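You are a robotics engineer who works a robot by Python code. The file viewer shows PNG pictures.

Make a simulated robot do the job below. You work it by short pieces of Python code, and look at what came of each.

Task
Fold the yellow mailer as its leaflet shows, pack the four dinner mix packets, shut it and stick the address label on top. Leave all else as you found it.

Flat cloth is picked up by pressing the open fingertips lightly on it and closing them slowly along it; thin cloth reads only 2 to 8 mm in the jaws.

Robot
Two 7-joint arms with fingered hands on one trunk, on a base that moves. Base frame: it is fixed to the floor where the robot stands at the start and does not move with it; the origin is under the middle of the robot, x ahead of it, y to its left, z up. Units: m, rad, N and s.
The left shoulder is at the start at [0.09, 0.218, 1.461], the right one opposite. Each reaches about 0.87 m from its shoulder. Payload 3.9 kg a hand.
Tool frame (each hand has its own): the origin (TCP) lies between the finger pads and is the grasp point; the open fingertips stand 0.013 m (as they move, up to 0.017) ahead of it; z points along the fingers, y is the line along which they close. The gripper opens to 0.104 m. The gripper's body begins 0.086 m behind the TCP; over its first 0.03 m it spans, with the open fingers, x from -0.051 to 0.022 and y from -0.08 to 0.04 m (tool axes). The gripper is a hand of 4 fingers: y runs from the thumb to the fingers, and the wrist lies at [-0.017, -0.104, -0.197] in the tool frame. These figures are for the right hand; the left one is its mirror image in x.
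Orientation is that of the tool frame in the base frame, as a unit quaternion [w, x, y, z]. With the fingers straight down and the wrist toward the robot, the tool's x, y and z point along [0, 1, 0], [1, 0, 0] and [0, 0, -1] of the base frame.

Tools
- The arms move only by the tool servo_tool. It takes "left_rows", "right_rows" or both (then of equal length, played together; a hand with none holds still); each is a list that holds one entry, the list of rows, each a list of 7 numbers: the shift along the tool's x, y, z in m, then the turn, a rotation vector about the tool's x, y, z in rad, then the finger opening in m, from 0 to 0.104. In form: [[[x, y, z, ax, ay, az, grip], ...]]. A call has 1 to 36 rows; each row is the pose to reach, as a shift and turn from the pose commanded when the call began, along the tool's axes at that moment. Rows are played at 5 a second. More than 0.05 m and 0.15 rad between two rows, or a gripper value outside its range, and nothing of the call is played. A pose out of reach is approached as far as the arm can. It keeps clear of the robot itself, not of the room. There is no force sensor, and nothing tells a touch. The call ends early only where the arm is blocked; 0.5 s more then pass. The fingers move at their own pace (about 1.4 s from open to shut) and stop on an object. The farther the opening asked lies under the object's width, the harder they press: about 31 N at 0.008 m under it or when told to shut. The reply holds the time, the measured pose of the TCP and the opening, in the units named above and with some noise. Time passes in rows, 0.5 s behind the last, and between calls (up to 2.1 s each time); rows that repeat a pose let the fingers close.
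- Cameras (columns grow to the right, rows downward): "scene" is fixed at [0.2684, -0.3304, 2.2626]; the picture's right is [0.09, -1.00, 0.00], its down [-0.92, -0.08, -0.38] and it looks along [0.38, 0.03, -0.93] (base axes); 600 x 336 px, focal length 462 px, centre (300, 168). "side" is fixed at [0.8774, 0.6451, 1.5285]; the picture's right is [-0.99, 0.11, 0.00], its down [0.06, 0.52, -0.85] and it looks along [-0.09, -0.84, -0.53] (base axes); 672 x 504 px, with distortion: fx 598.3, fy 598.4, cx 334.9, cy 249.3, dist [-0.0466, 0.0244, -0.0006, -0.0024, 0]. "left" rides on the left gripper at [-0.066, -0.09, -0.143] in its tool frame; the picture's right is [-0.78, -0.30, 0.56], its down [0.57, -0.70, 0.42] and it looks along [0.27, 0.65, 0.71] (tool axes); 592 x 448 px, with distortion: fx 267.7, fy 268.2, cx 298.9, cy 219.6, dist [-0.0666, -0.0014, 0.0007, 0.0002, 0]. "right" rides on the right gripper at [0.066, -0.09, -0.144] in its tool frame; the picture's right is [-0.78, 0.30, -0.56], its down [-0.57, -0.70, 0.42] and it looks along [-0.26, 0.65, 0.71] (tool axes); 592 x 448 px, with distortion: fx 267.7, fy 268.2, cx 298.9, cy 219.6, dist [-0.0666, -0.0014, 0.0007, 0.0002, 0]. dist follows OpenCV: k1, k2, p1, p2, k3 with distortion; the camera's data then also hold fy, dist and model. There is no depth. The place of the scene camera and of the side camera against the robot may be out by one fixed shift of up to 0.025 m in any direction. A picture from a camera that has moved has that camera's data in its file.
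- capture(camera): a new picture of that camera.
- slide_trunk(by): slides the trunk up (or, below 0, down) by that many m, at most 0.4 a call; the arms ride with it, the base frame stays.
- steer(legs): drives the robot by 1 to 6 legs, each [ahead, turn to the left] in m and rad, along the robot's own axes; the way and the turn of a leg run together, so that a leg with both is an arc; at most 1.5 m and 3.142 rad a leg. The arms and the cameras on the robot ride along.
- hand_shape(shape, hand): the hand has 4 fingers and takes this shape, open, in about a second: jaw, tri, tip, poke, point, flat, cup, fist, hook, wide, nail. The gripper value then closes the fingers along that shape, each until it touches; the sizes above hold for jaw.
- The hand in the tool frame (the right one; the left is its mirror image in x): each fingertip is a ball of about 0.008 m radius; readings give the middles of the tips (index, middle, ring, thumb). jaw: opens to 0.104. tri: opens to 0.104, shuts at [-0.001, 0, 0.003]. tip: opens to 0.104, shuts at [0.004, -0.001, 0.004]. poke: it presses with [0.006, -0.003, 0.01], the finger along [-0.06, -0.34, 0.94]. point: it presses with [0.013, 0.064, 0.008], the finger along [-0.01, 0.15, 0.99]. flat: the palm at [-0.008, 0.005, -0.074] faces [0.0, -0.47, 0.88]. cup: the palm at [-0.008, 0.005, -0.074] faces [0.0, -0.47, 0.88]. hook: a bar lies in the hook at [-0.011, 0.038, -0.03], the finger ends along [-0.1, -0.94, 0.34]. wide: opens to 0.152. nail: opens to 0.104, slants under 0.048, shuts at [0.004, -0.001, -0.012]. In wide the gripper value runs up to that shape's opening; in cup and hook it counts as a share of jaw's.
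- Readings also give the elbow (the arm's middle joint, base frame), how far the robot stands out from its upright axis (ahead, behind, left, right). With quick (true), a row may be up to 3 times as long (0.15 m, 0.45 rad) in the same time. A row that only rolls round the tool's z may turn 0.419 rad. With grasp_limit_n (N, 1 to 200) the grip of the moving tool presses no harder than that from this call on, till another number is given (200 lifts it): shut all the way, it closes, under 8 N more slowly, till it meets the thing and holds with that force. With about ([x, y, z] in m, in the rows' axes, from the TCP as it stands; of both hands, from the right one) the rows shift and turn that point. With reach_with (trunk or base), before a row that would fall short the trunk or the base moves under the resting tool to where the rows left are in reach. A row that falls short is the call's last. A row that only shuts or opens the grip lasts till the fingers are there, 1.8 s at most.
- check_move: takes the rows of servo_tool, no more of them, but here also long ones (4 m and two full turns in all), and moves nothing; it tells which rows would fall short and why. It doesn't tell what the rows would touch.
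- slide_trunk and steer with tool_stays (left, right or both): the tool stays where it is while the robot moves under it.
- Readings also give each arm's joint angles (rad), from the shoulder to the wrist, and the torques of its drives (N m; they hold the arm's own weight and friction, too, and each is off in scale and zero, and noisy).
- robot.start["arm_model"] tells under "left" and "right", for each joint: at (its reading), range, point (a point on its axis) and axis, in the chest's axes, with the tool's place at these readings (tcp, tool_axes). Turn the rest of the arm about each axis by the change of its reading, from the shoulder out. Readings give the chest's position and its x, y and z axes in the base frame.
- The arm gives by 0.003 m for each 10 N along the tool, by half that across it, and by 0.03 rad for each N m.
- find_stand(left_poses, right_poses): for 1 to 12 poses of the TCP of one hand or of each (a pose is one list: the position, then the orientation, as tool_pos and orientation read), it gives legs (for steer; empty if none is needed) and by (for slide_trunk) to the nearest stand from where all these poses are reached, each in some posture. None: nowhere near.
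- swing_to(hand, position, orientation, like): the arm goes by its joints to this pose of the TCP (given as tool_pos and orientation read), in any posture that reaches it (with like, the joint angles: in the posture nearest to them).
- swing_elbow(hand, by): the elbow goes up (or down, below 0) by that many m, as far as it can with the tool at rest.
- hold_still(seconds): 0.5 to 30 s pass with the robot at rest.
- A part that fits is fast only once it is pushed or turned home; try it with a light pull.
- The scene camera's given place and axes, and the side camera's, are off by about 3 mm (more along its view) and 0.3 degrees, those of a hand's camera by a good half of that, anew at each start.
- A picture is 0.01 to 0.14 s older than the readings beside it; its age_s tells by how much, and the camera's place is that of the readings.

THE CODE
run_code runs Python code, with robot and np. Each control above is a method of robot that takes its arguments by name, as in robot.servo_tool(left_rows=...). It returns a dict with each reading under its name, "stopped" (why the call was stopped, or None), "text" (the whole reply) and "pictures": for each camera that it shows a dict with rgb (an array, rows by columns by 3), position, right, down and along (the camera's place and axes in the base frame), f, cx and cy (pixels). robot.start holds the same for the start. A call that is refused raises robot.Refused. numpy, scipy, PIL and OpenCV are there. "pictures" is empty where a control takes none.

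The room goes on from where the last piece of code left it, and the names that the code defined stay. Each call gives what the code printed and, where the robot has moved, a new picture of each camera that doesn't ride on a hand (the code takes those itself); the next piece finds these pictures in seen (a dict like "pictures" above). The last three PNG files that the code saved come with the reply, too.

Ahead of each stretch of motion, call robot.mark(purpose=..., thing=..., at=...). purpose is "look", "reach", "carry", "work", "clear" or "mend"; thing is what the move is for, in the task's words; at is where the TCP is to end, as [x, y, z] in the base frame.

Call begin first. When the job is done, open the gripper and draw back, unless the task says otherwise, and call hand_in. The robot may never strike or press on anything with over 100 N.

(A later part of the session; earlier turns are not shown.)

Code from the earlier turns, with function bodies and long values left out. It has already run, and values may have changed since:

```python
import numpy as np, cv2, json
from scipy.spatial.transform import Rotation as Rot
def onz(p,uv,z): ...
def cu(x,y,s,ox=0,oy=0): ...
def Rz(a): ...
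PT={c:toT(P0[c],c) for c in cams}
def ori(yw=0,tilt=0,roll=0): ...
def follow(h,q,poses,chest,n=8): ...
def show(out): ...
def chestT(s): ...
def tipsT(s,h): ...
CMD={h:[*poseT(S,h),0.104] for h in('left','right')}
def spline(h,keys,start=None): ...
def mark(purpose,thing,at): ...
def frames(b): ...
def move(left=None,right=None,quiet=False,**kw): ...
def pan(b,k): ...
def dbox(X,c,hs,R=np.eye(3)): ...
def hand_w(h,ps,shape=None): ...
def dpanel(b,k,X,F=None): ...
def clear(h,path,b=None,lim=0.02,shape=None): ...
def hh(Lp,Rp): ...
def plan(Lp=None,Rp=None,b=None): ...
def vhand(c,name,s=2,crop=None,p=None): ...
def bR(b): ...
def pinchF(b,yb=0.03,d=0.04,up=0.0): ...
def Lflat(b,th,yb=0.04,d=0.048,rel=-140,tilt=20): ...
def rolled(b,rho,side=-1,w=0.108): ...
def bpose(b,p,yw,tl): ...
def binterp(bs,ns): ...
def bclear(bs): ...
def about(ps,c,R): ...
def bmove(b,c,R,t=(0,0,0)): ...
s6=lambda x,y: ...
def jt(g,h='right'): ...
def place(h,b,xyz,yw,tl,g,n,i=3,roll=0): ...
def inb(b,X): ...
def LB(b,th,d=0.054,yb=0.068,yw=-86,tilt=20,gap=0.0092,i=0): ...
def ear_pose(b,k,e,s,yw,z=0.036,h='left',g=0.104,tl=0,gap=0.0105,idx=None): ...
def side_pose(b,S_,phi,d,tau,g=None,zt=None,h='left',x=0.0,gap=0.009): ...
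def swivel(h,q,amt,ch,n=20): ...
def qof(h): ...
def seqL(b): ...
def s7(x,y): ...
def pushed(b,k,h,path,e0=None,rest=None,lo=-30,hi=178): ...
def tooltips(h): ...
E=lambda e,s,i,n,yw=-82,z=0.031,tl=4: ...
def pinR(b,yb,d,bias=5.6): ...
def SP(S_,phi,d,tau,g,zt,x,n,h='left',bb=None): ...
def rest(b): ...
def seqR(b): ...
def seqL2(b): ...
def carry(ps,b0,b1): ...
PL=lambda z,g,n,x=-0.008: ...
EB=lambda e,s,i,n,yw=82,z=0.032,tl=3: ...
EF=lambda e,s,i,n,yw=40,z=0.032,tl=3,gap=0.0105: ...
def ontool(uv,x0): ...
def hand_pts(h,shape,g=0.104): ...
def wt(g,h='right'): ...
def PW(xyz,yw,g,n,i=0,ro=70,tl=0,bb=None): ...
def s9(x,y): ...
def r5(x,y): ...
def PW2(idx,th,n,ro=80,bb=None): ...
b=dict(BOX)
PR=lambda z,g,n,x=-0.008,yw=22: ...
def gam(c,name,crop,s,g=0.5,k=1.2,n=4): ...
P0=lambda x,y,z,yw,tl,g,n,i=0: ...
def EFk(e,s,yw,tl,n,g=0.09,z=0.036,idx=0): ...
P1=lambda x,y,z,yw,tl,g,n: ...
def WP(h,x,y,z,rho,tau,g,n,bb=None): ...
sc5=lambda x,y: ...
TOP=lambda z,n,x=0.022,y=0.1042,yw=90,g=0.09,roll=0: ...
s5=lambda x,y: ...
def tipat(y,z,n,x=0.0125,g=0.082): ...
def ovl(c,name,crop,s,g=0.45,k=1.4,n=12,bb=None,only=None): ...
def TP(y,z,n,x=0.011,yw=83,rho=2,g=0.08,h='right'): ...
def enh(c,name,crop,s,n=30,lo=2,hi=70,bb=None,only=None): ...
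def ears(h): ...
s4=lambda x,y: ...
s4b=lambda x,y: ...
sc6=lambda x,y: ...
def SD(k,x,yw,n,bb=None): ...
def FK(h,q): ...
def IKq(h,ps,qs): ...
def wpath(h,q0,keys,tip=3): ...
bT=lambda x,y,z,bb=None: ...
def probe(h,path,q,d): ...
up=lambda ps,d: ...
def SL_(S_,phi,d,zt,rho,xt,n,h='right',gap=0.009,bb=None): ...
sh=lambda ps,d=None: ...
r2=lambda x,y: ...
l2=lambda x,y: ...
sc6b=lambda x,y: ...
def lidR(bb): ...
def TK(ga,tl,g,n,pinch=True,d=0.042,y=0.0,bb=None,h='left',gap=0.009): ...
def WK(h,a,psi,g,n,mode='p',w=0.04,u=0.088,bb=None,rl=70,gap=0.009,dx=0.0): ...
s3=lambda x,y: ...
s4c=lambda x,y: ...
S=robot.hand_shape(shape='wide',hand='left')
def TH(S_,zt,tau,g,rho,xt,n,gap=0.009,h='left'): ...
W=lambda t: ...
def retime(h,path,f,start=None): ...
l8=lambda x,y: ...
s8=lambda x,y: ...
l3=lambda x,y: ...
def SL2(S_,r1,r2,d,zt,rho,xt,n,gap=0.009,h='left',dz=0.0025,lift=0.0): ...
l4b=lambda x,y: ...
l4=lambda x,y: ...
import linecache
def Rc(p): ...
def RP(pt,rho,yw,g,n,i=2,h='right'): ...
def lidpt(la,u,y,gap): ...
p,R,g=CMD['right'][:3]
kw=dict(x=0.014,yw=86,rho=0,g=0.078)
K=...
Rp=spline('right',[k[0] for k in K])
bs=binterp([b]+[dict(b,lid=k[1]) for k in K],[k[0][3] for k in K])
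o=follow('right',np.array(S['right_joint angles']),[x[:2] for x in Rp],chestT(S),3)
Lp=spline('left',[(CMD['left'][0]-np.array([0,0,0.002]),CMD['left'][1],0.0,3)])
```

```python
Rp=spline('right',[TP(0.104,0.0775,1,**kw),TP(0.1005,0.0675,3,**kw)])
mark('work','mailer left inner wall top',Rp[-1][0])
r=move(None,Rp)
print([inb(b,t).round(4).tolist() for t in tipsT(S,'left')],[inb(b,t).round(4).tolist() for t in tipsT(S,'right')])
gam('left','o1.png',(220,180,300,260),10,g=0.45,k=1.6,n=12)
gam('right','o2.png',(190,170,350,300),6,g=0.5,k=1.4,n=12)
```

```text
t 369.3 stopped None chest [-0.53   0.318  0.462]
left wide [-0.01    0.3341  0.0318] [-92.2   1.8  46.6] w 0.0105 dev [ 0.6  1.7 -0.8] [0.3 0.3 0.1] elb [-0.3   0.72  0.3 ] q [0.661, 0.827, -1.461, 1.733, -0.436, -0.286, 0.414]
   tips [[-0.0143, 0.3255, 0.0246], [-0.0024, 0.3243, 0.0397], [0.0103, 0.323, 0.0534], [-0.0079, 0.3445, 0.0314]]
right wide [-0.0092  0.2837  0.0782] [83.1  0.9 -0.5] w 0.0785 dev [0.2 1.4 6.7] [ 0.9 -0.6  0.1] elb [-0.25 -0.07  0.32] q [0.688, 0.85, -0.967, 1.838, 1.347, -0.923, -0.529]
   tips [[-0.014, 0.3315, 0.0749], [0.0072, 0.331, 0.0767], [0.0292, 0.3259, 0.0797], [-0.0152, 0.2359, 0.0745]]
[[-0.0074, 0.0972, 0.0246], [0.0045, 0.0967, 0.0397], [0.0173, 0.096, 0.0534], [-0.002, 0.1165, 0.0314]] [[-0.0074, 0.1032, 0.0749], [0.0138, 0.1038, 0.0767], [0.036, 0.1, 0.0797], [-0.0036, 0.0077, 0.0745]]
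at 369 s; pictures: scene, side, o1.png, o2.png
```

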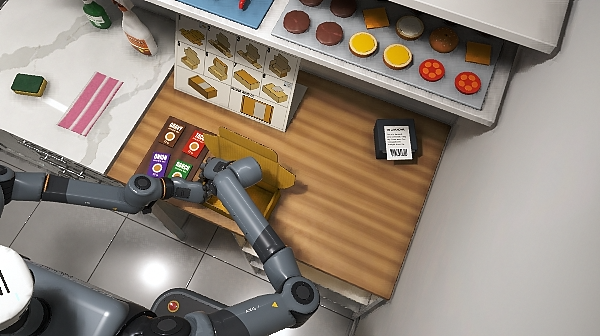

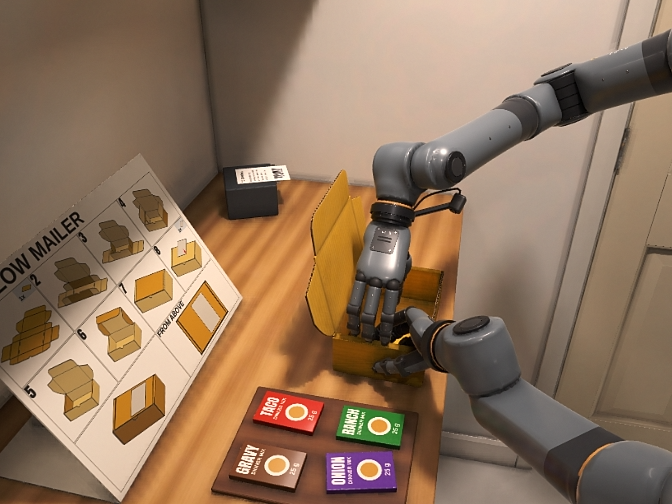

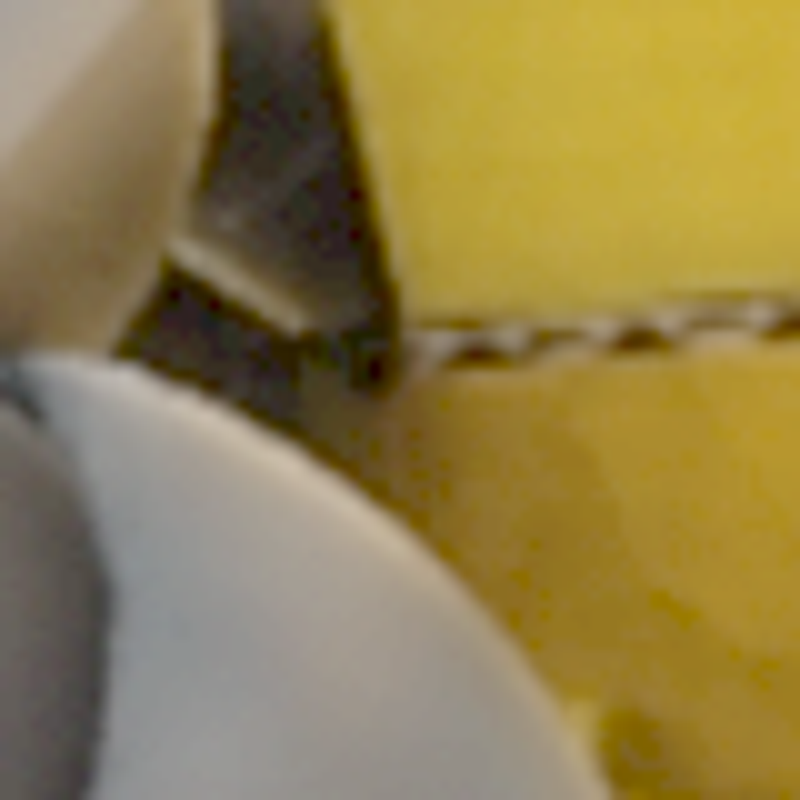

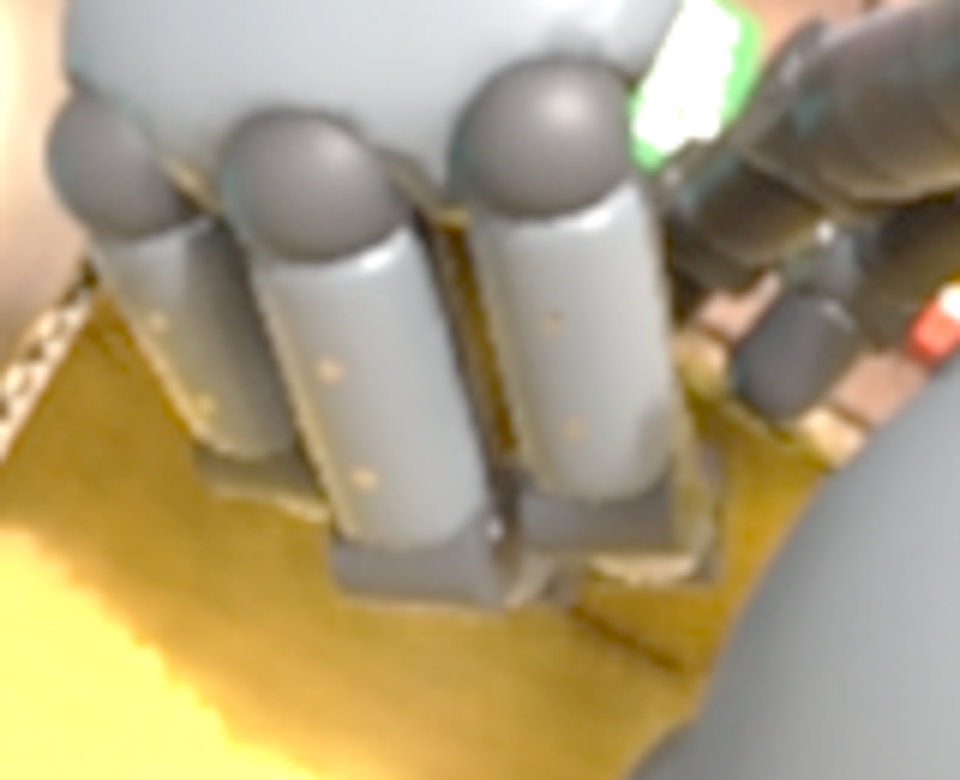

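```python
kw['rho']=-0.5
Rp=spline('right',[TP(0.0982,0.0575,3,**kw)])
p,R,g=CMD['left'][:3]
Lp=[(p,R,0.0)]*3+[(p,R,0.0075)]*2
r=move(Lp,Rp)
print([inb(b,t).round(4).tolist() for t in tipsT(S,'left')],[inb(b,t).round(4).tolist() for t in tipsT(S,'right')])
gam('left','o1.png',(220,180,300,260),10,g=0.45,k=1.6,n=12)
gam('right','o2.png',(190,170,350,300),6,g=0.5,k=1.4,n=12)
```

```text
t 370.8 stopped None chest [-0.532  0.318  0.462]
left wide [-0.0124  0.3336  0.0322] [-92.1   1.8  46.8] w 0.0105 dev [-1.7  1.2 -0.4] [0.3 0.1 0.2] elb [-0.3   0.72  0.3 ] q [0.66, 0.826, -1.457, 1.731, -0.44, -0.284, 0.414]
   tips [[-0.0169, 0.3231, 0.0241], [-0.0038, 0.3235, 0.0392], [0.0077, 0.322, 0.0544], [-0.0102, 0.3434, 0.0319]]
right wide [-0.0087  0.2854  0.077 ] [83.3  2.4 -0.9] w 0.0786 dev [ 0.8  5.4 15.4] [ 2.3 -1.6  0.3] elb [-0.25 -0.08  0.32] q [0.674, 0.85, -0.958, 1.831, 1.367, -0.902, -0.56]
   tips [[-0.0149, 0.3321, 0.0749], [0.0083, 0.3317, 0.0753], [0.0294, 0.3278, 0.08], [-0.0145, 0.2377, 0.0721]]
[[-0.0099, 0.0947, 0.0241], [0.0031, 0.0957, 0.0392], [0.0148, 0.0949, 0.0544], [-0.0043, 0.1153, 0.0319]] [[-0.0083, 0.1038, 0.0749], [0.0149, 0.1046, 0.0753], [0.0362, 0.1018, 0.08], [-0.003, 0.0096, 0.0721]]
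at 371 s; pictures: scene, side, o1.png, o2.png
```

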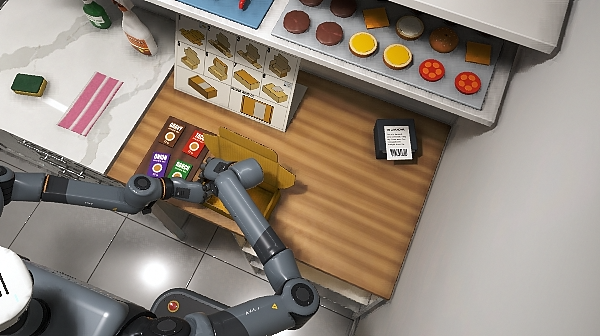

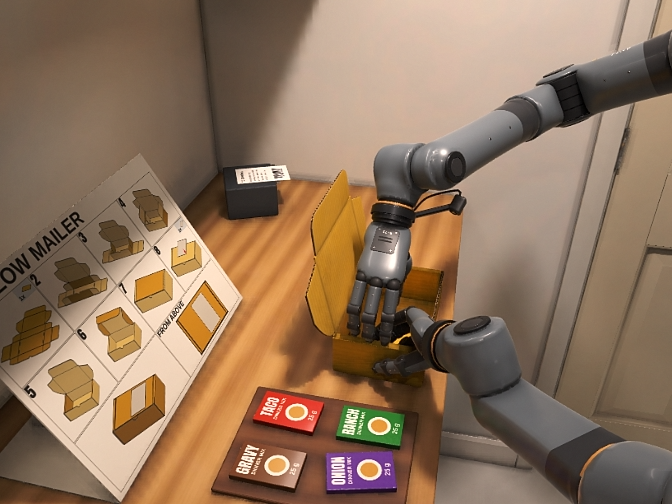

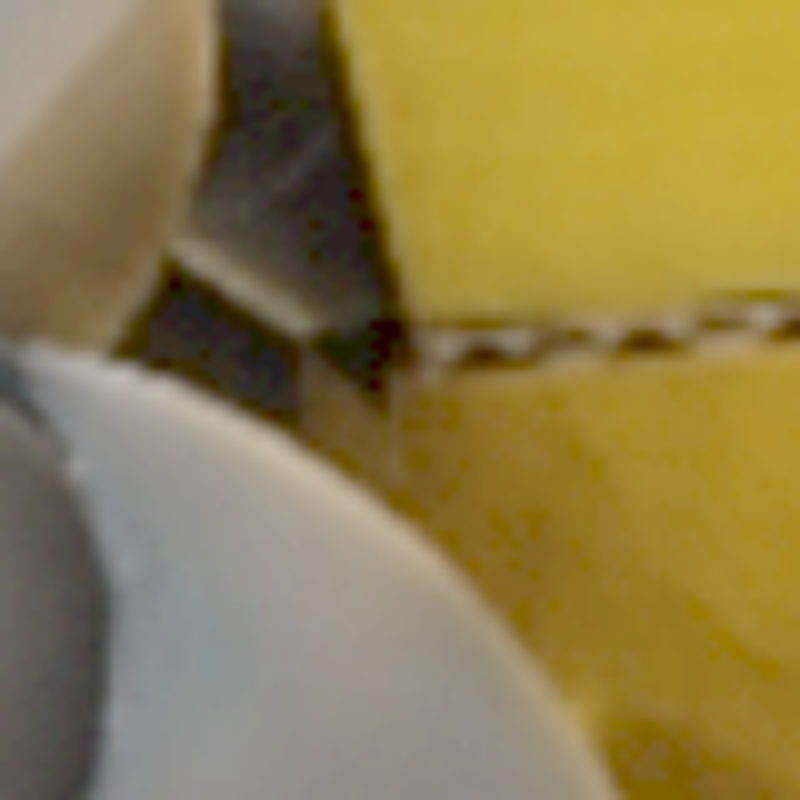

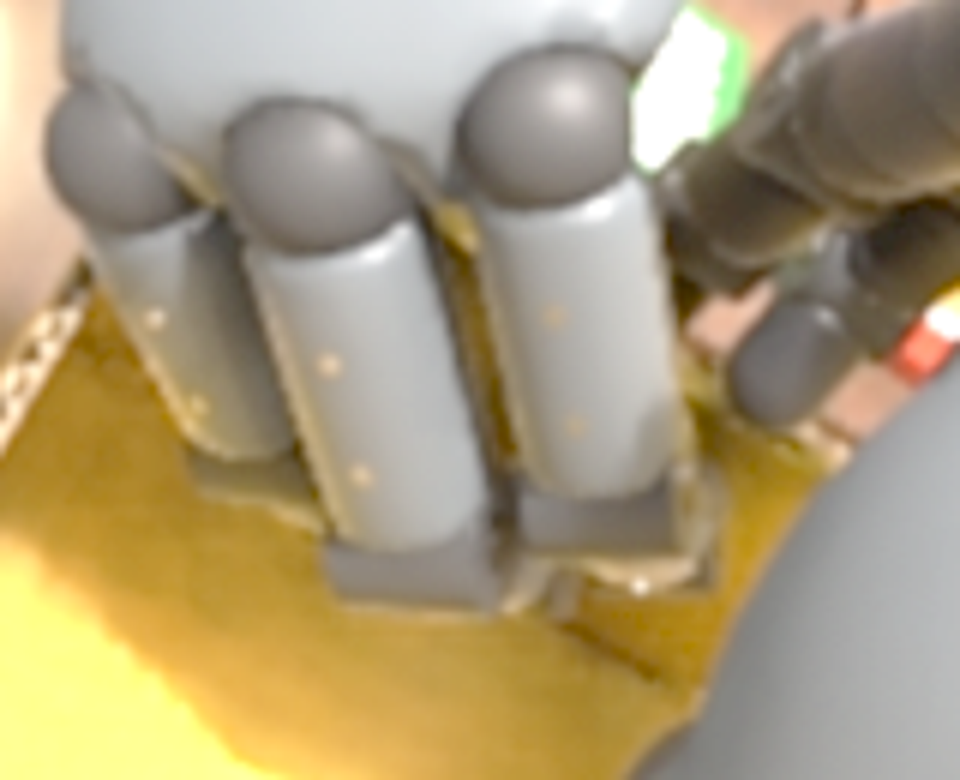

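```python
r=move([(p,R,0.0115)]*2,None)
print([inb(b,t).round(4).tolist() for t in tipsT(S,'left')],[inb(b,t).round(4).tolist() for t in tipsT(S,'right')])
gam('left','o1.png',(220,180,300,260),10,g=0.45,k=1.6,n=12)
gam('right','o2.png',(190,170,350,300),6,g=0.5,k=1.4,n=12)
```

```text
t 371.7 stopped None chest [-0.532  0.318  0.462]
left wide [-0.0128  0.3339  0.0338] [-92.    1.8  47.1] w 0.0129 dev [-2.1  1.5  1.2] [ 0.3 -0.1  0.2] elb [-0.3   0.72  0.3 ] q [0.653, 0.827, -1.452, 1.733, -0.447, -0.284, 0.412]
   tips [[-0.0162, 0.3221, 0.0263], [-0.0039, 0.3208, 0.0403], [0.0095, 0.3203, 0.0567], [-0.01, 0.3453, 0.0331]]
right wide [-0.0096  0.2859  0.077 ] [83.3  2.4 -0.9] w 0.0789 dev [-0.2  5.9 15.4] [ 2.3 -1.6  0.3] elb [-0.25 -0.07  0.32] q [0.674, 0.848, -0.958, 1.829, 1.367, -0.901, -0.562]
   tips [[-0.0151, 0.3339, 0.0748], [0.0067, 0.3318, 0.0755], [0.0285, 0.3283, 0.08], [-0.0154, 0.2383, 0.0721]]
[[-0.0091, 0.0937, 0.0263], [0.0033, 0.0931, 0.0403], [0.0167, 0.0933, 0.0567], [-0.0041, 0.1173, 0.0331]] [[-0.0087, 0.1056, 0.0748], [0.0133, 0.1046, 0.0755], [0.0352, 0.1023, 0.08], [-0.0039, 0.0101, 0.0721]]
at 372 s; pictures: scene, side, o1.png, o2.png
```

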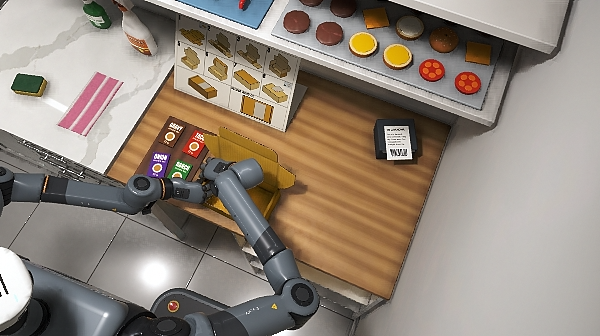

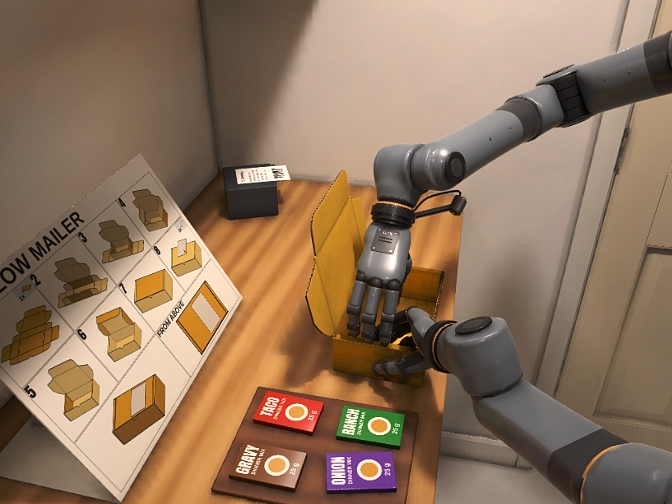

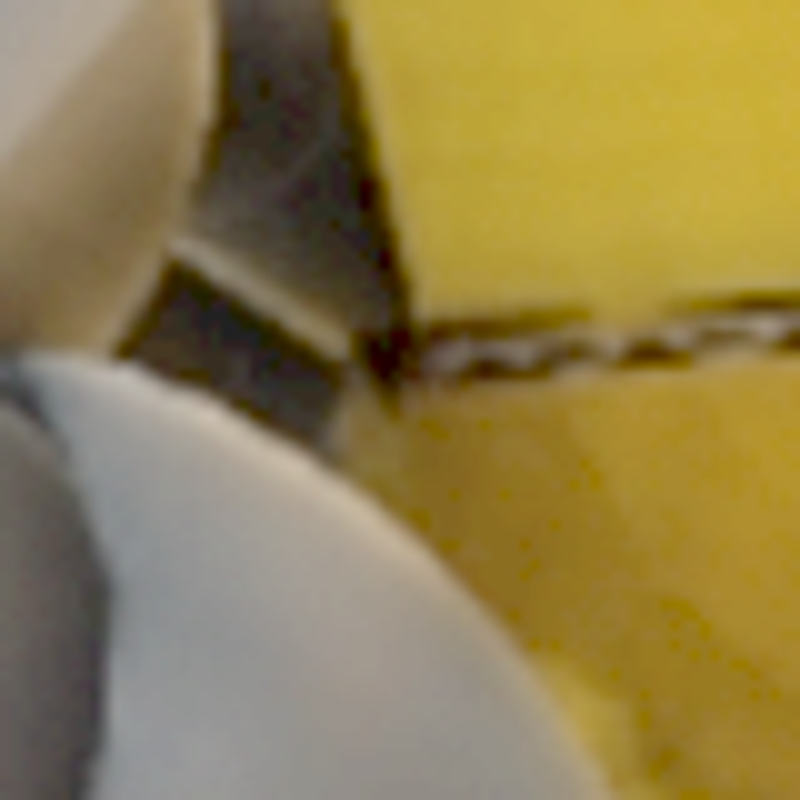

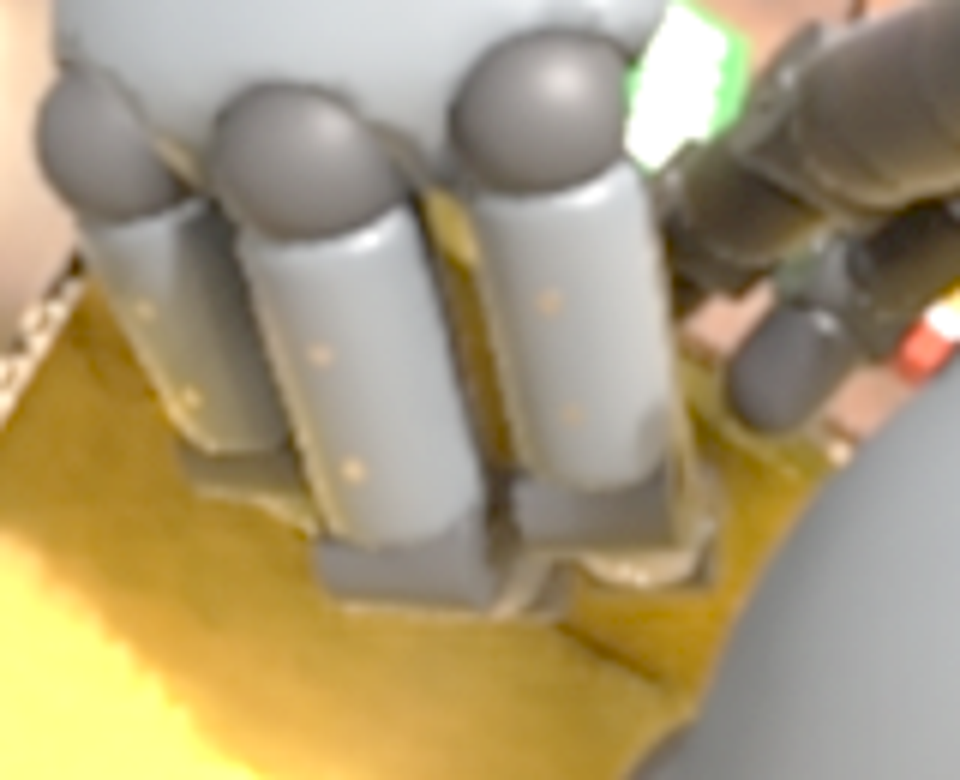

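```python
Rp=[CMD['right'][:3]]+spline('right',[TP(0.1025,0.0765,2,**kw),TP(0.1008,0.0765,1,**kw),TP(0.0975,0.067,2,**kw),TP(0.094,0.056,3,**kw)])
Lp=[(p,R,0.0)]*9+[(p,R,0.0112)]*2
r=move(Lp,Rp)
print([inb(b,t).round(4).tolist() for t in tipsT(S,'left')],[inb(b,t).round(4).tolist() for t in tipsT(S,'right')])
gam('left','o1.png',(220,180,300,260),10,g=0.45,k=1.6,n=12)
gam('right','o2.png',(190,170,350,300),6,g=0.5,k=1.4,n=12)
```

```text
t 374.7 stopped None chest [-0.532  0.317  0.462]
left wide [-0.0125  0.3336  0.0342] [-92.3   2.   47.1] w 0.0126 dev [-1.8  1.2  1.6] [ 0.2 -0.2  0. ] elb [-0.3   0.72  0.3 ] q [0.649, 0.827, -1.449, 1.733, -0.45, -0.279, 0.412]
   tips [[-0.0159, 0.3218, 0.0267], [-0.004, 0.3204, 0.041], [0.0081, 0.3189, 0.0583], [-0.0096, 0.345, 0.0335]]
right wide [-0.0091  0.2787  0.0742] [83.3  2.3  0.5] w 0.0786 dev [ 0.6  2.9 14.1] [ 2.4 -0.2  0.3] elb [-0.26 -0.08  0.32] q [0.67, 0.852, -0.948, 1.817, 1.398, -0.918, -0.581]
   tips [[-0.014, 0.3287, 0.0729], [0.0067, 0.3232, 0.0727], [0.0291, 0.3211, 0.0763], [-0.0149, 0.2311, 0.0693]]
[[-0.0088, 0.0934, 0.0267], [0.0032, 0.0927, 0.041], [0.0153, 0.0918, 0.0583], [-0.0038, 0.117, 0.0335]] [[-0.0073, 0.1004, 0.0729], [0.0137, 0.0961, 0.0727], [0.0362, 0.0952, 0.0763], [-0.0031, 0.0029, 0.0693]]
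at 375 s; pictures: scene, side, o1.png, o2.png
```

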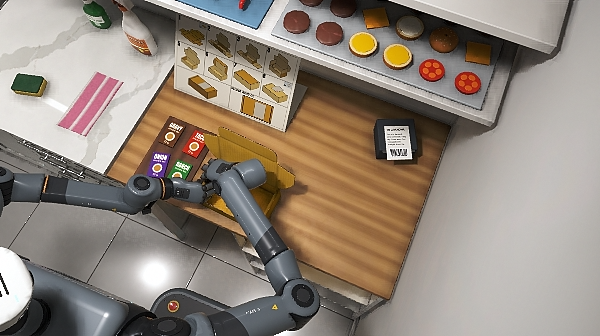

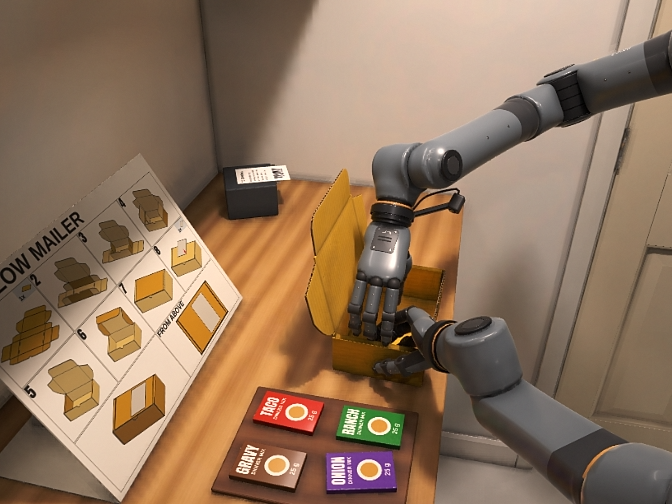

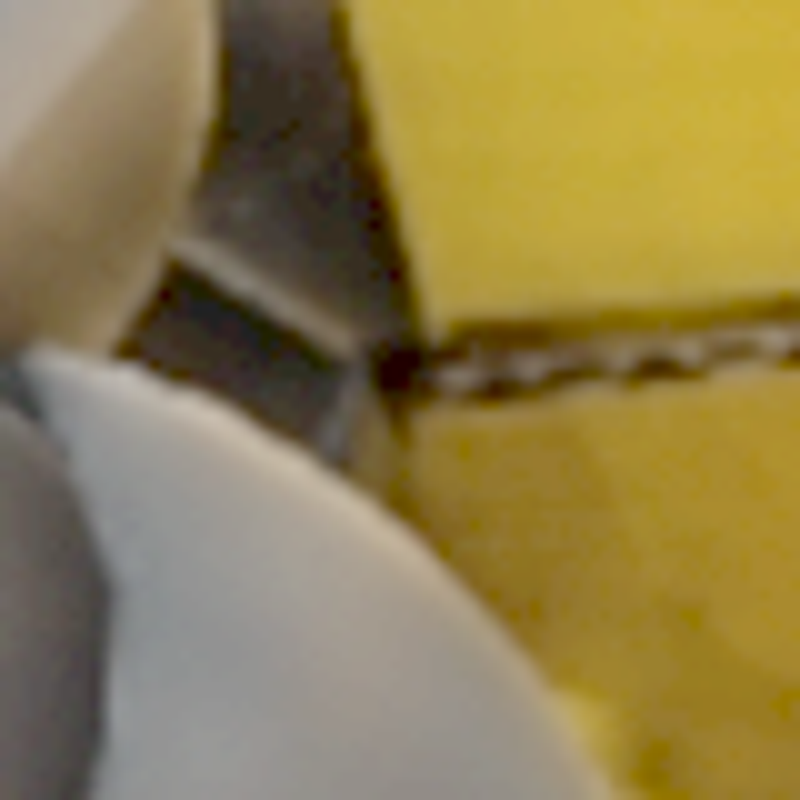

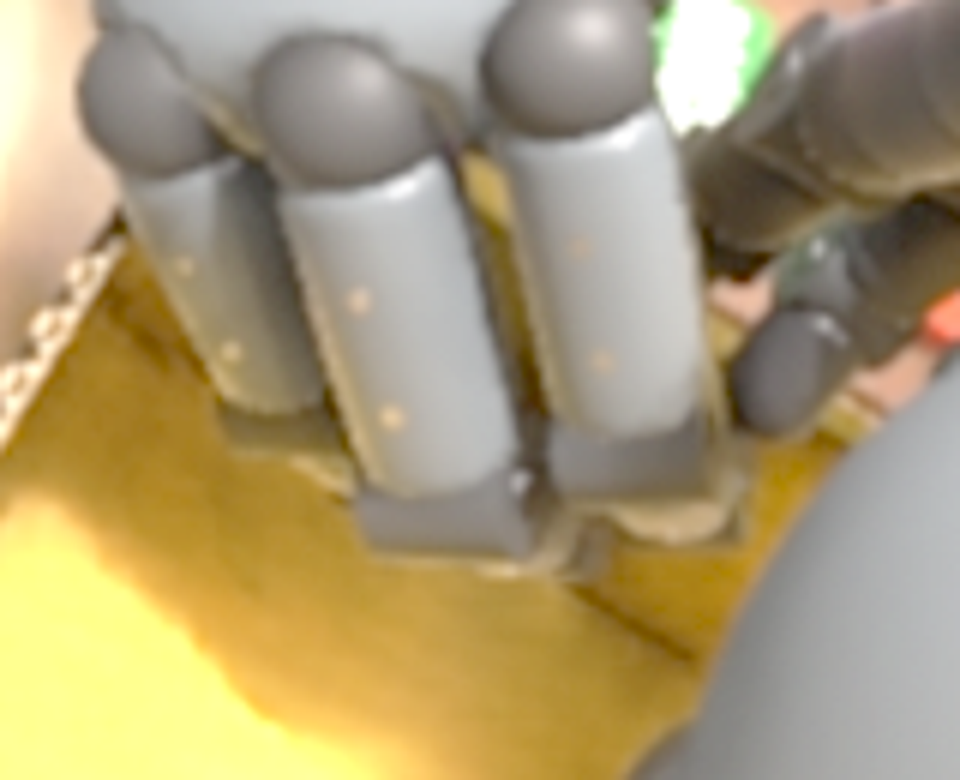

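```python
Rp=spline('right',[TP(0.0948,0.0525,3,**kw)])
r=move([(p,R,0.0145)]*3,Rp)
print([inb(b,t).round(4).tolist() for t in tipsT(S,'left')],[inb(b,t).round(4).tolist() for t in tipsT(S,'right')])
gam('left','o1.png',(220,180,300,260),10,g=0.45,k=1.6,n=12)
gam('right','o2.png',(190,170,350,300),6,g=0.5,k=1.4,n=12)
```

```text
t 375.8 stopped None chest [-0.532  0.318  0.461]
left wide [-0.0128  0.3341  0.0337] [-92.1   1.8  47.2] w 0.0166 dev [-2.1  1.7  1.1] [ 0.3 -0.3  0.2] elb [-0.3   0.72  0.3 ] q [0.649, 0.827, -1.449, 1.733, -0.452, -0.283, 0.412]
   tips [[-0.0162, 0.3219, 0.0263], [-0.004, 0.3193, 0.0401], [0.0078, 0.3194, 0.0578], [-0.0119, 0.3441, 0.0325]]
right wide [-0.0115  0.2806  0.0752] [83.2  2.9  0.3] w 0.0769 dev [-1.8  3.9 18.6] [ 2.9 -0.5  0.2] elb [-0.26 -0.07  0.32] q [0.667, 0.848, -0.946, 1.813, 1.401, -0.909, -0.586]
   tips [[-0.0165, 0.3281, 0.0738], [0.006, 0.324, 0.0737], [0.0268, 0.3228, 0.0779], [-0.0174, 0.2329, 0.0699]]
[[-0.0091, 0.0936, 0.0263], [0.0032, 0.0916, 0.0401], [0.015, 0.0924, 0.0578], [-0.006, 0.1159, 0.0325]] [[-0.0097, 0.0997, 0.0738], [0.0129, 0.0968, 0.0737], [0.0338, 0.0967, 0.0779], [-0.0057, 0.0046, 0.0699]]
at 376 s; pictures: scene, side, o1.png, o2.png
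```

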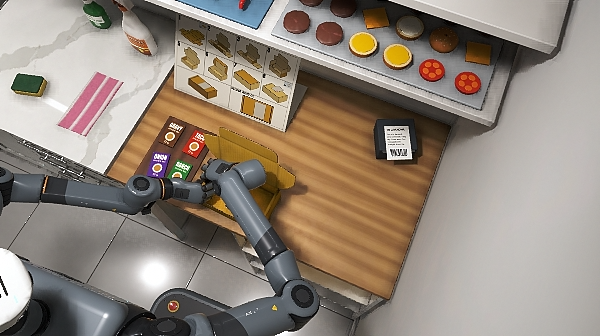

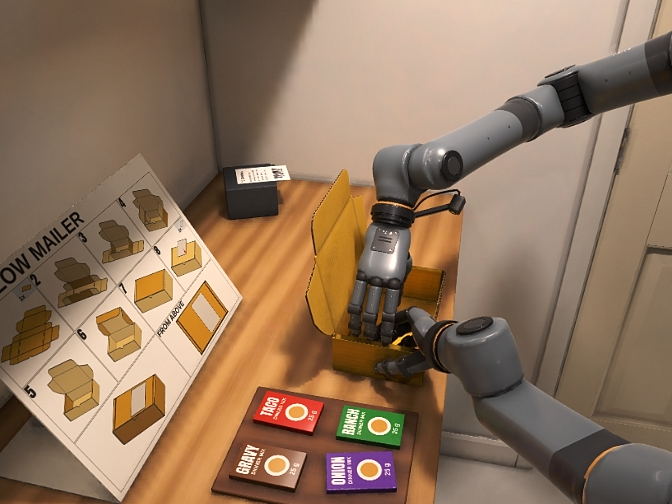

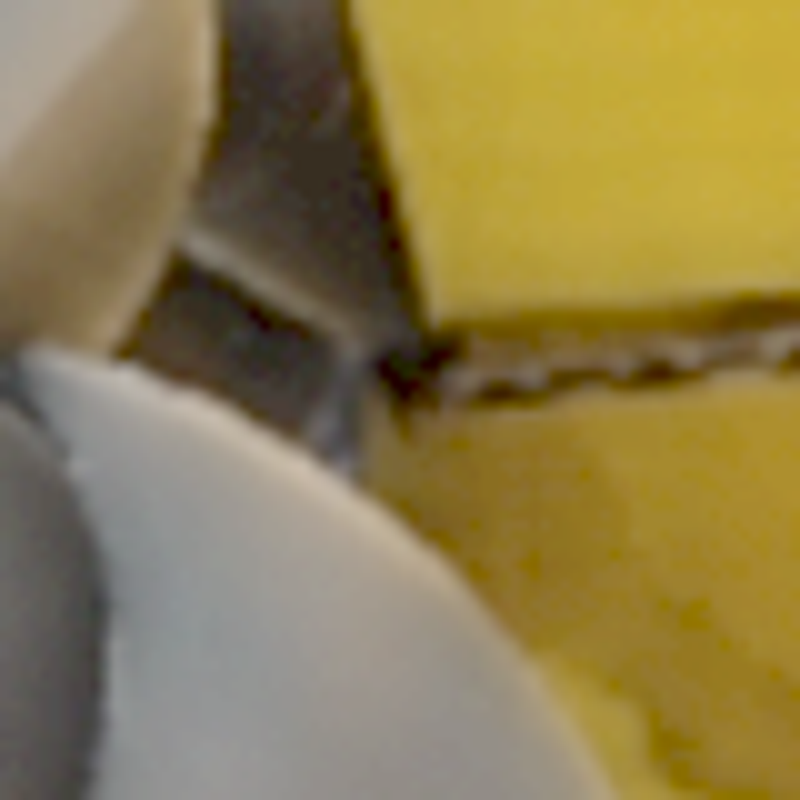

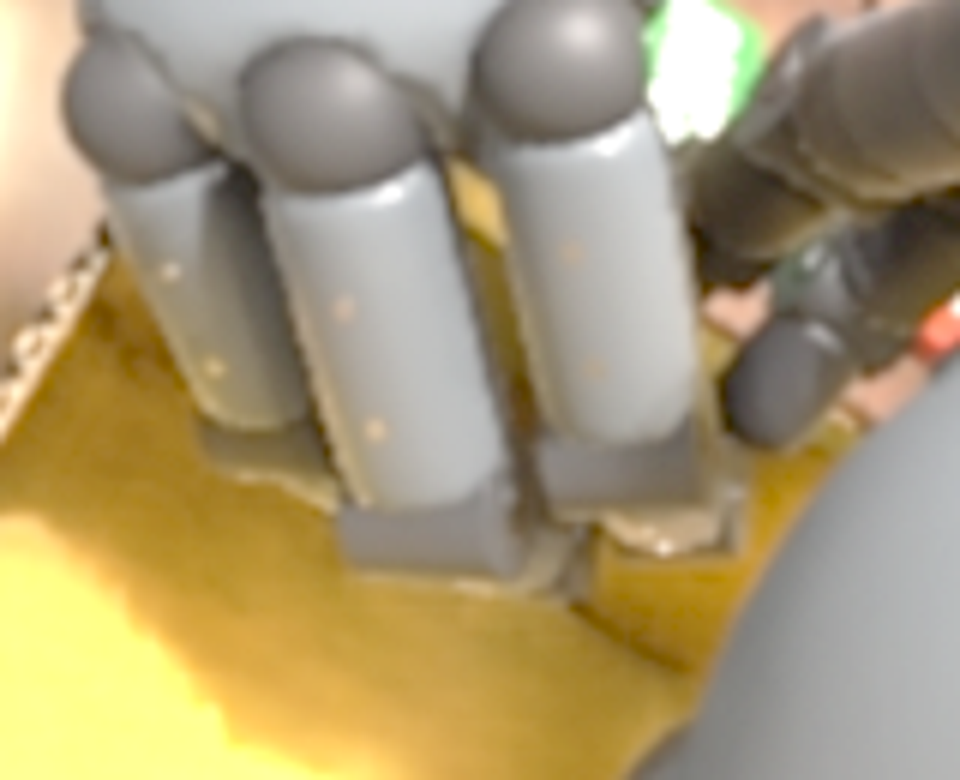

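```python
enh('right','o1.png',(270,250,320,295),18,n=40,lo=3,hi=85)
enh('right','o2.png',(195,200,240,250),18,n=40,lo=3,hi=70)
gam('left','o3.png',(235,190,290,245),16,g=0.45,k=1.7,n=40)
for uv in [cu(570,595,6,190,170),cu(630,638,6,190,170),cu(690,665,6,190,170),cu(95,320,6,190,170),cu(170,370,6,190,170)]: print(inb(b,onz(PT['right'],uv,0.0035)).round(4))
```

```text
[0.0247 0.1011 0.0035]
[0.0375 0.0996 0.0035]
[0.0499 0.1008 0.0035]
[-0.0628  0.1014  0.0035]
[-0.0496  0.1004  0.0035]
at 376 s; pictures: o1.png, o2.png, o3.png
```

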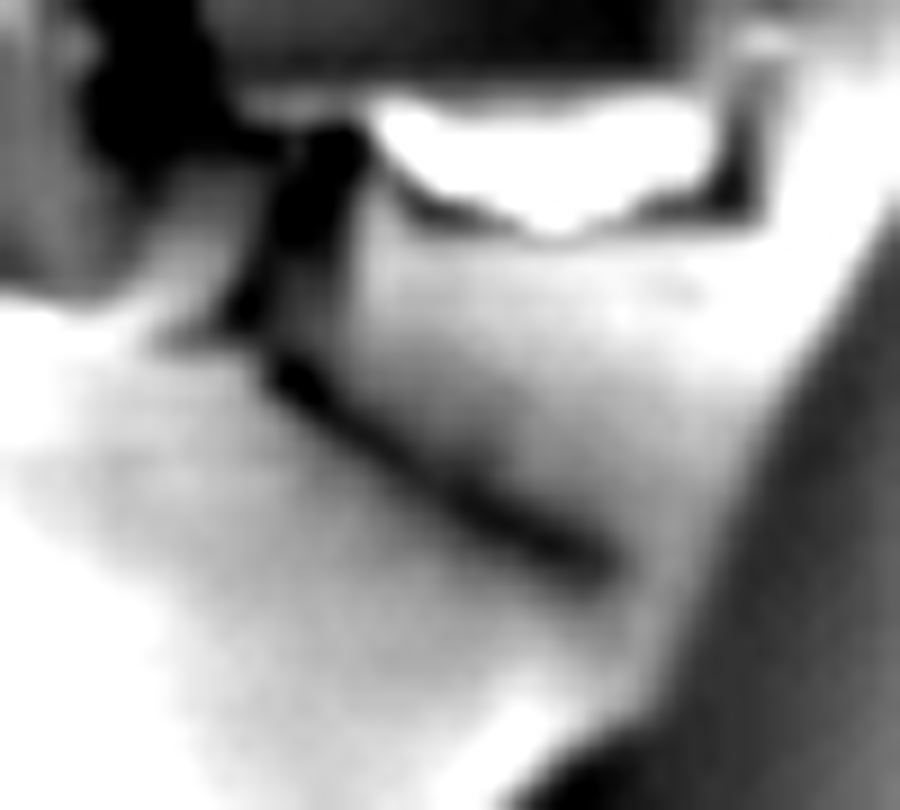

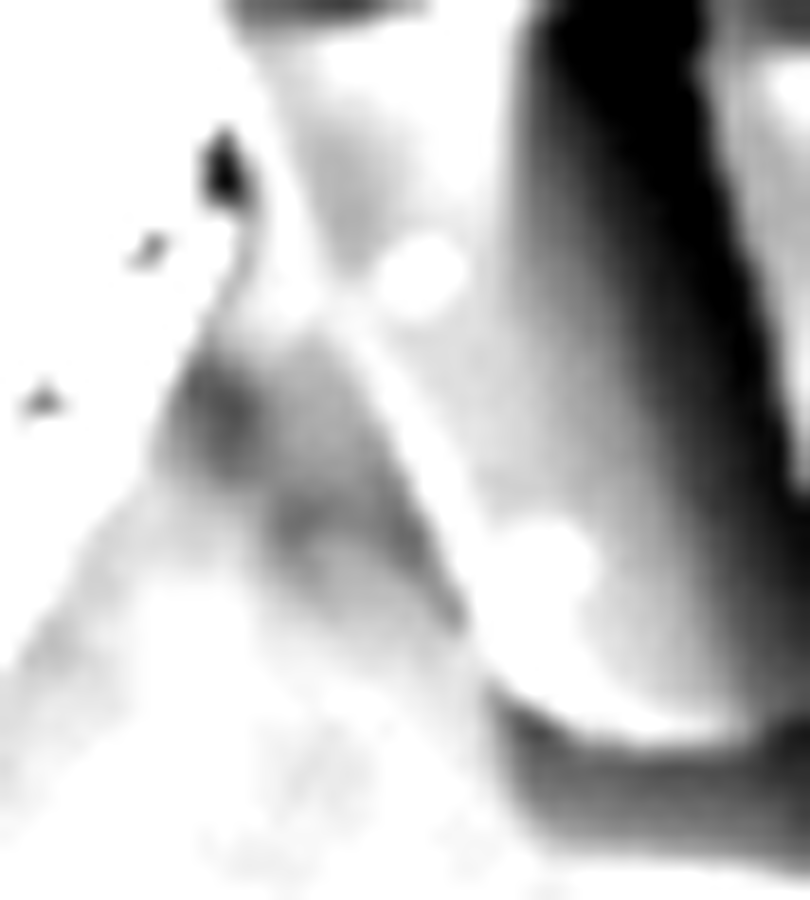

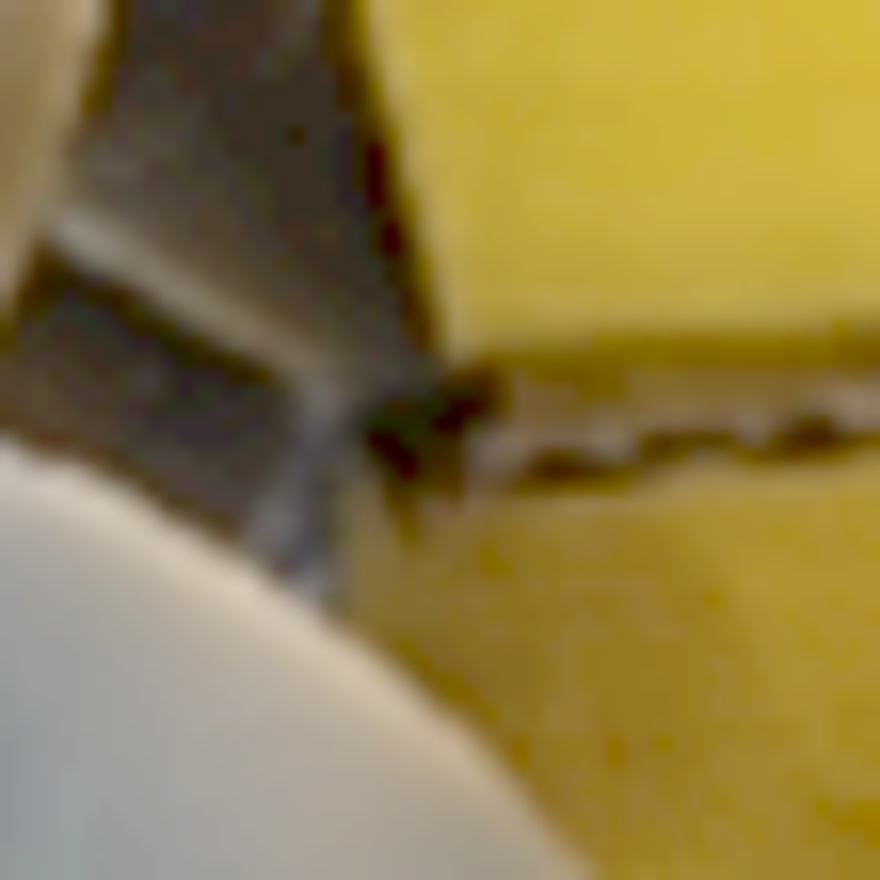

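```python
gam('side','o1.png',(315,315,375,385),14,g=0.6,k=1.3,n=20)
gam('side','o2.png',(280,130,520,400),3,g=0.7,k=1.2,n=4)
gam('scene','o3.png',(235,150,305,240),10,g=0.7,k=1.2,n=10)
```

```text
at 376 s; pictures: o1.png, o2.png, o3.png
```

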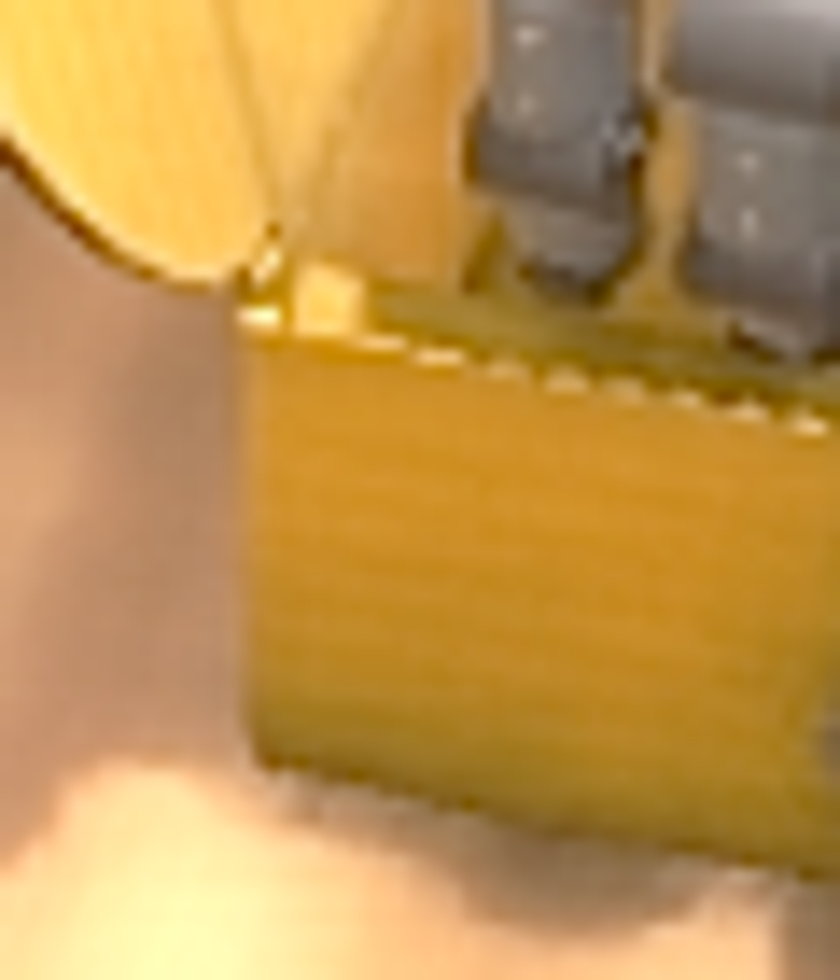

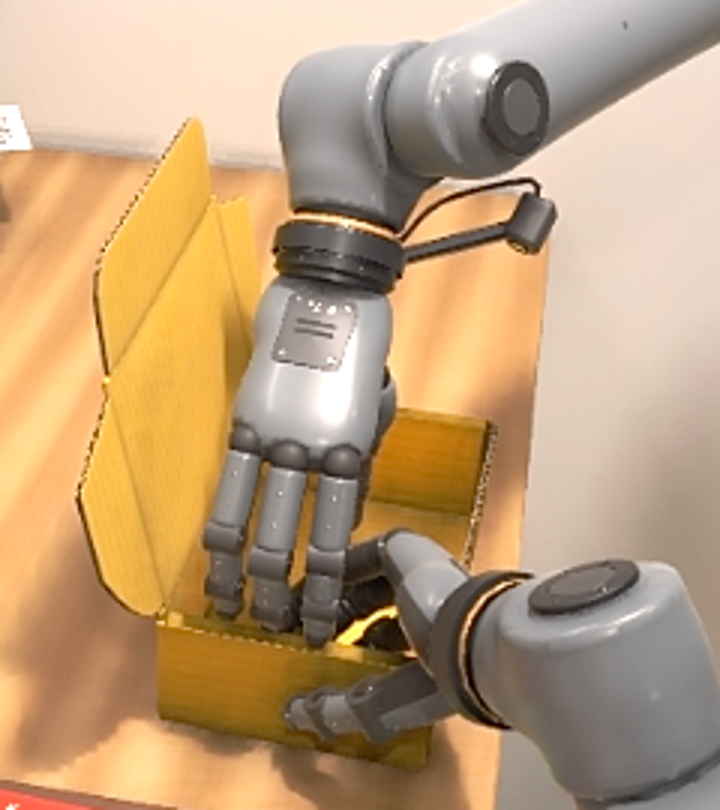

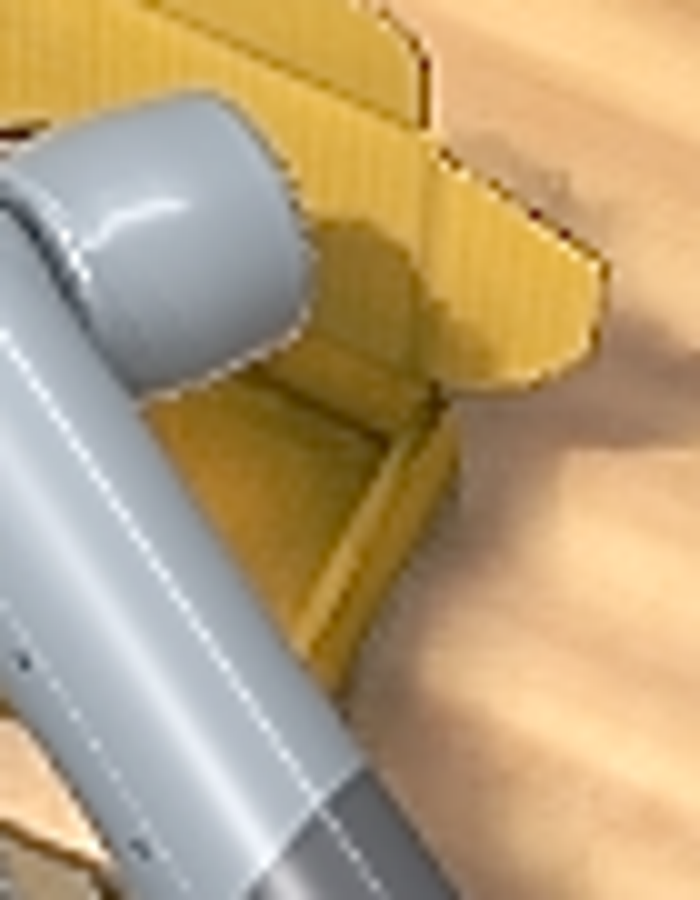

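```python
Lp=[(p,R,0.003)]*2+[(p,R,0.0155)]*5
Rp=[CMD['right'][:3]]*3+spline('right',[TP(0.0975,0.066,2,**kw),TP(0.1012,0.079,2,**kw)])
r=move(Lp,Rp)
print([inb(b,t).round(4).tolist() for t in tipsT(S,'left')],[inb(b,t).round(4).tolist() for t in tipsT(S,'right')])
gam('left','o1.png',(235,190,290,245),16,g=0.45,k=1.7,n=40)
gam('right','o2.png',(190,170,350,300),6,g=0.5,k=1.4,n=12)
gam('side','o3.png',(315,315,375,385),14,g=0.6,k=1.3,n=20)
```

```text
t 377.8 stopped None chest [-0.529  0.319  0.461]
left wide [-0.0114  0.3337  0.0333] [-92.2   1.9  47.1] w 0.0149 dev [-0.8  1.2  0.7] [ 0.3 -0.2  0.1] elb [-0.3   0.73  0.3 ] q [0.651, 0.831, -1.45, 1.74, -0.45, -0.284, 0.412]
   tips [[-0.0149, 0.3214, 0.0259], [-0.0039, 0.3199, 0.0405], [0.0091, 0.3189, 0.0574], [-0.0098, 0.3451, 0.0321]]
right wide [-0.01    0.2832  0.0847] [83.  -0.4  0.4] w 0.077 dev [-0.6  0.2  1.6] [-0.4 -0.1 -0. ] elb [-0.25 -0.07  0.32] q [0.702, 0.85, -0.96, 1.845, 1.353, -0.963, -0.504]
   tips [[-0.0148, 0.3305, 0.0807], [0.0071, 0.3289, 0.0805], [0.0285, 0.3254, 0.0846], [-0.0161, 0.2354, 0.0822]]
[[-0.0078, 0.0932, 0.0259], [0.0032, 0.0922, 0.0405], [0.0163, 0.0919, 0.0574], [-0.0039, 0.117, 0.0321]] [[-0.0082, 0.1022, 0.0807], [0.0138, 0.1018, 0.0805], [0.0353, 0.0994, 0.0846], [-0.0045, 0.0071, 0.0822]]
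at 378 s; pictures: scene, side, o1.png, o2.png, o3.png
```

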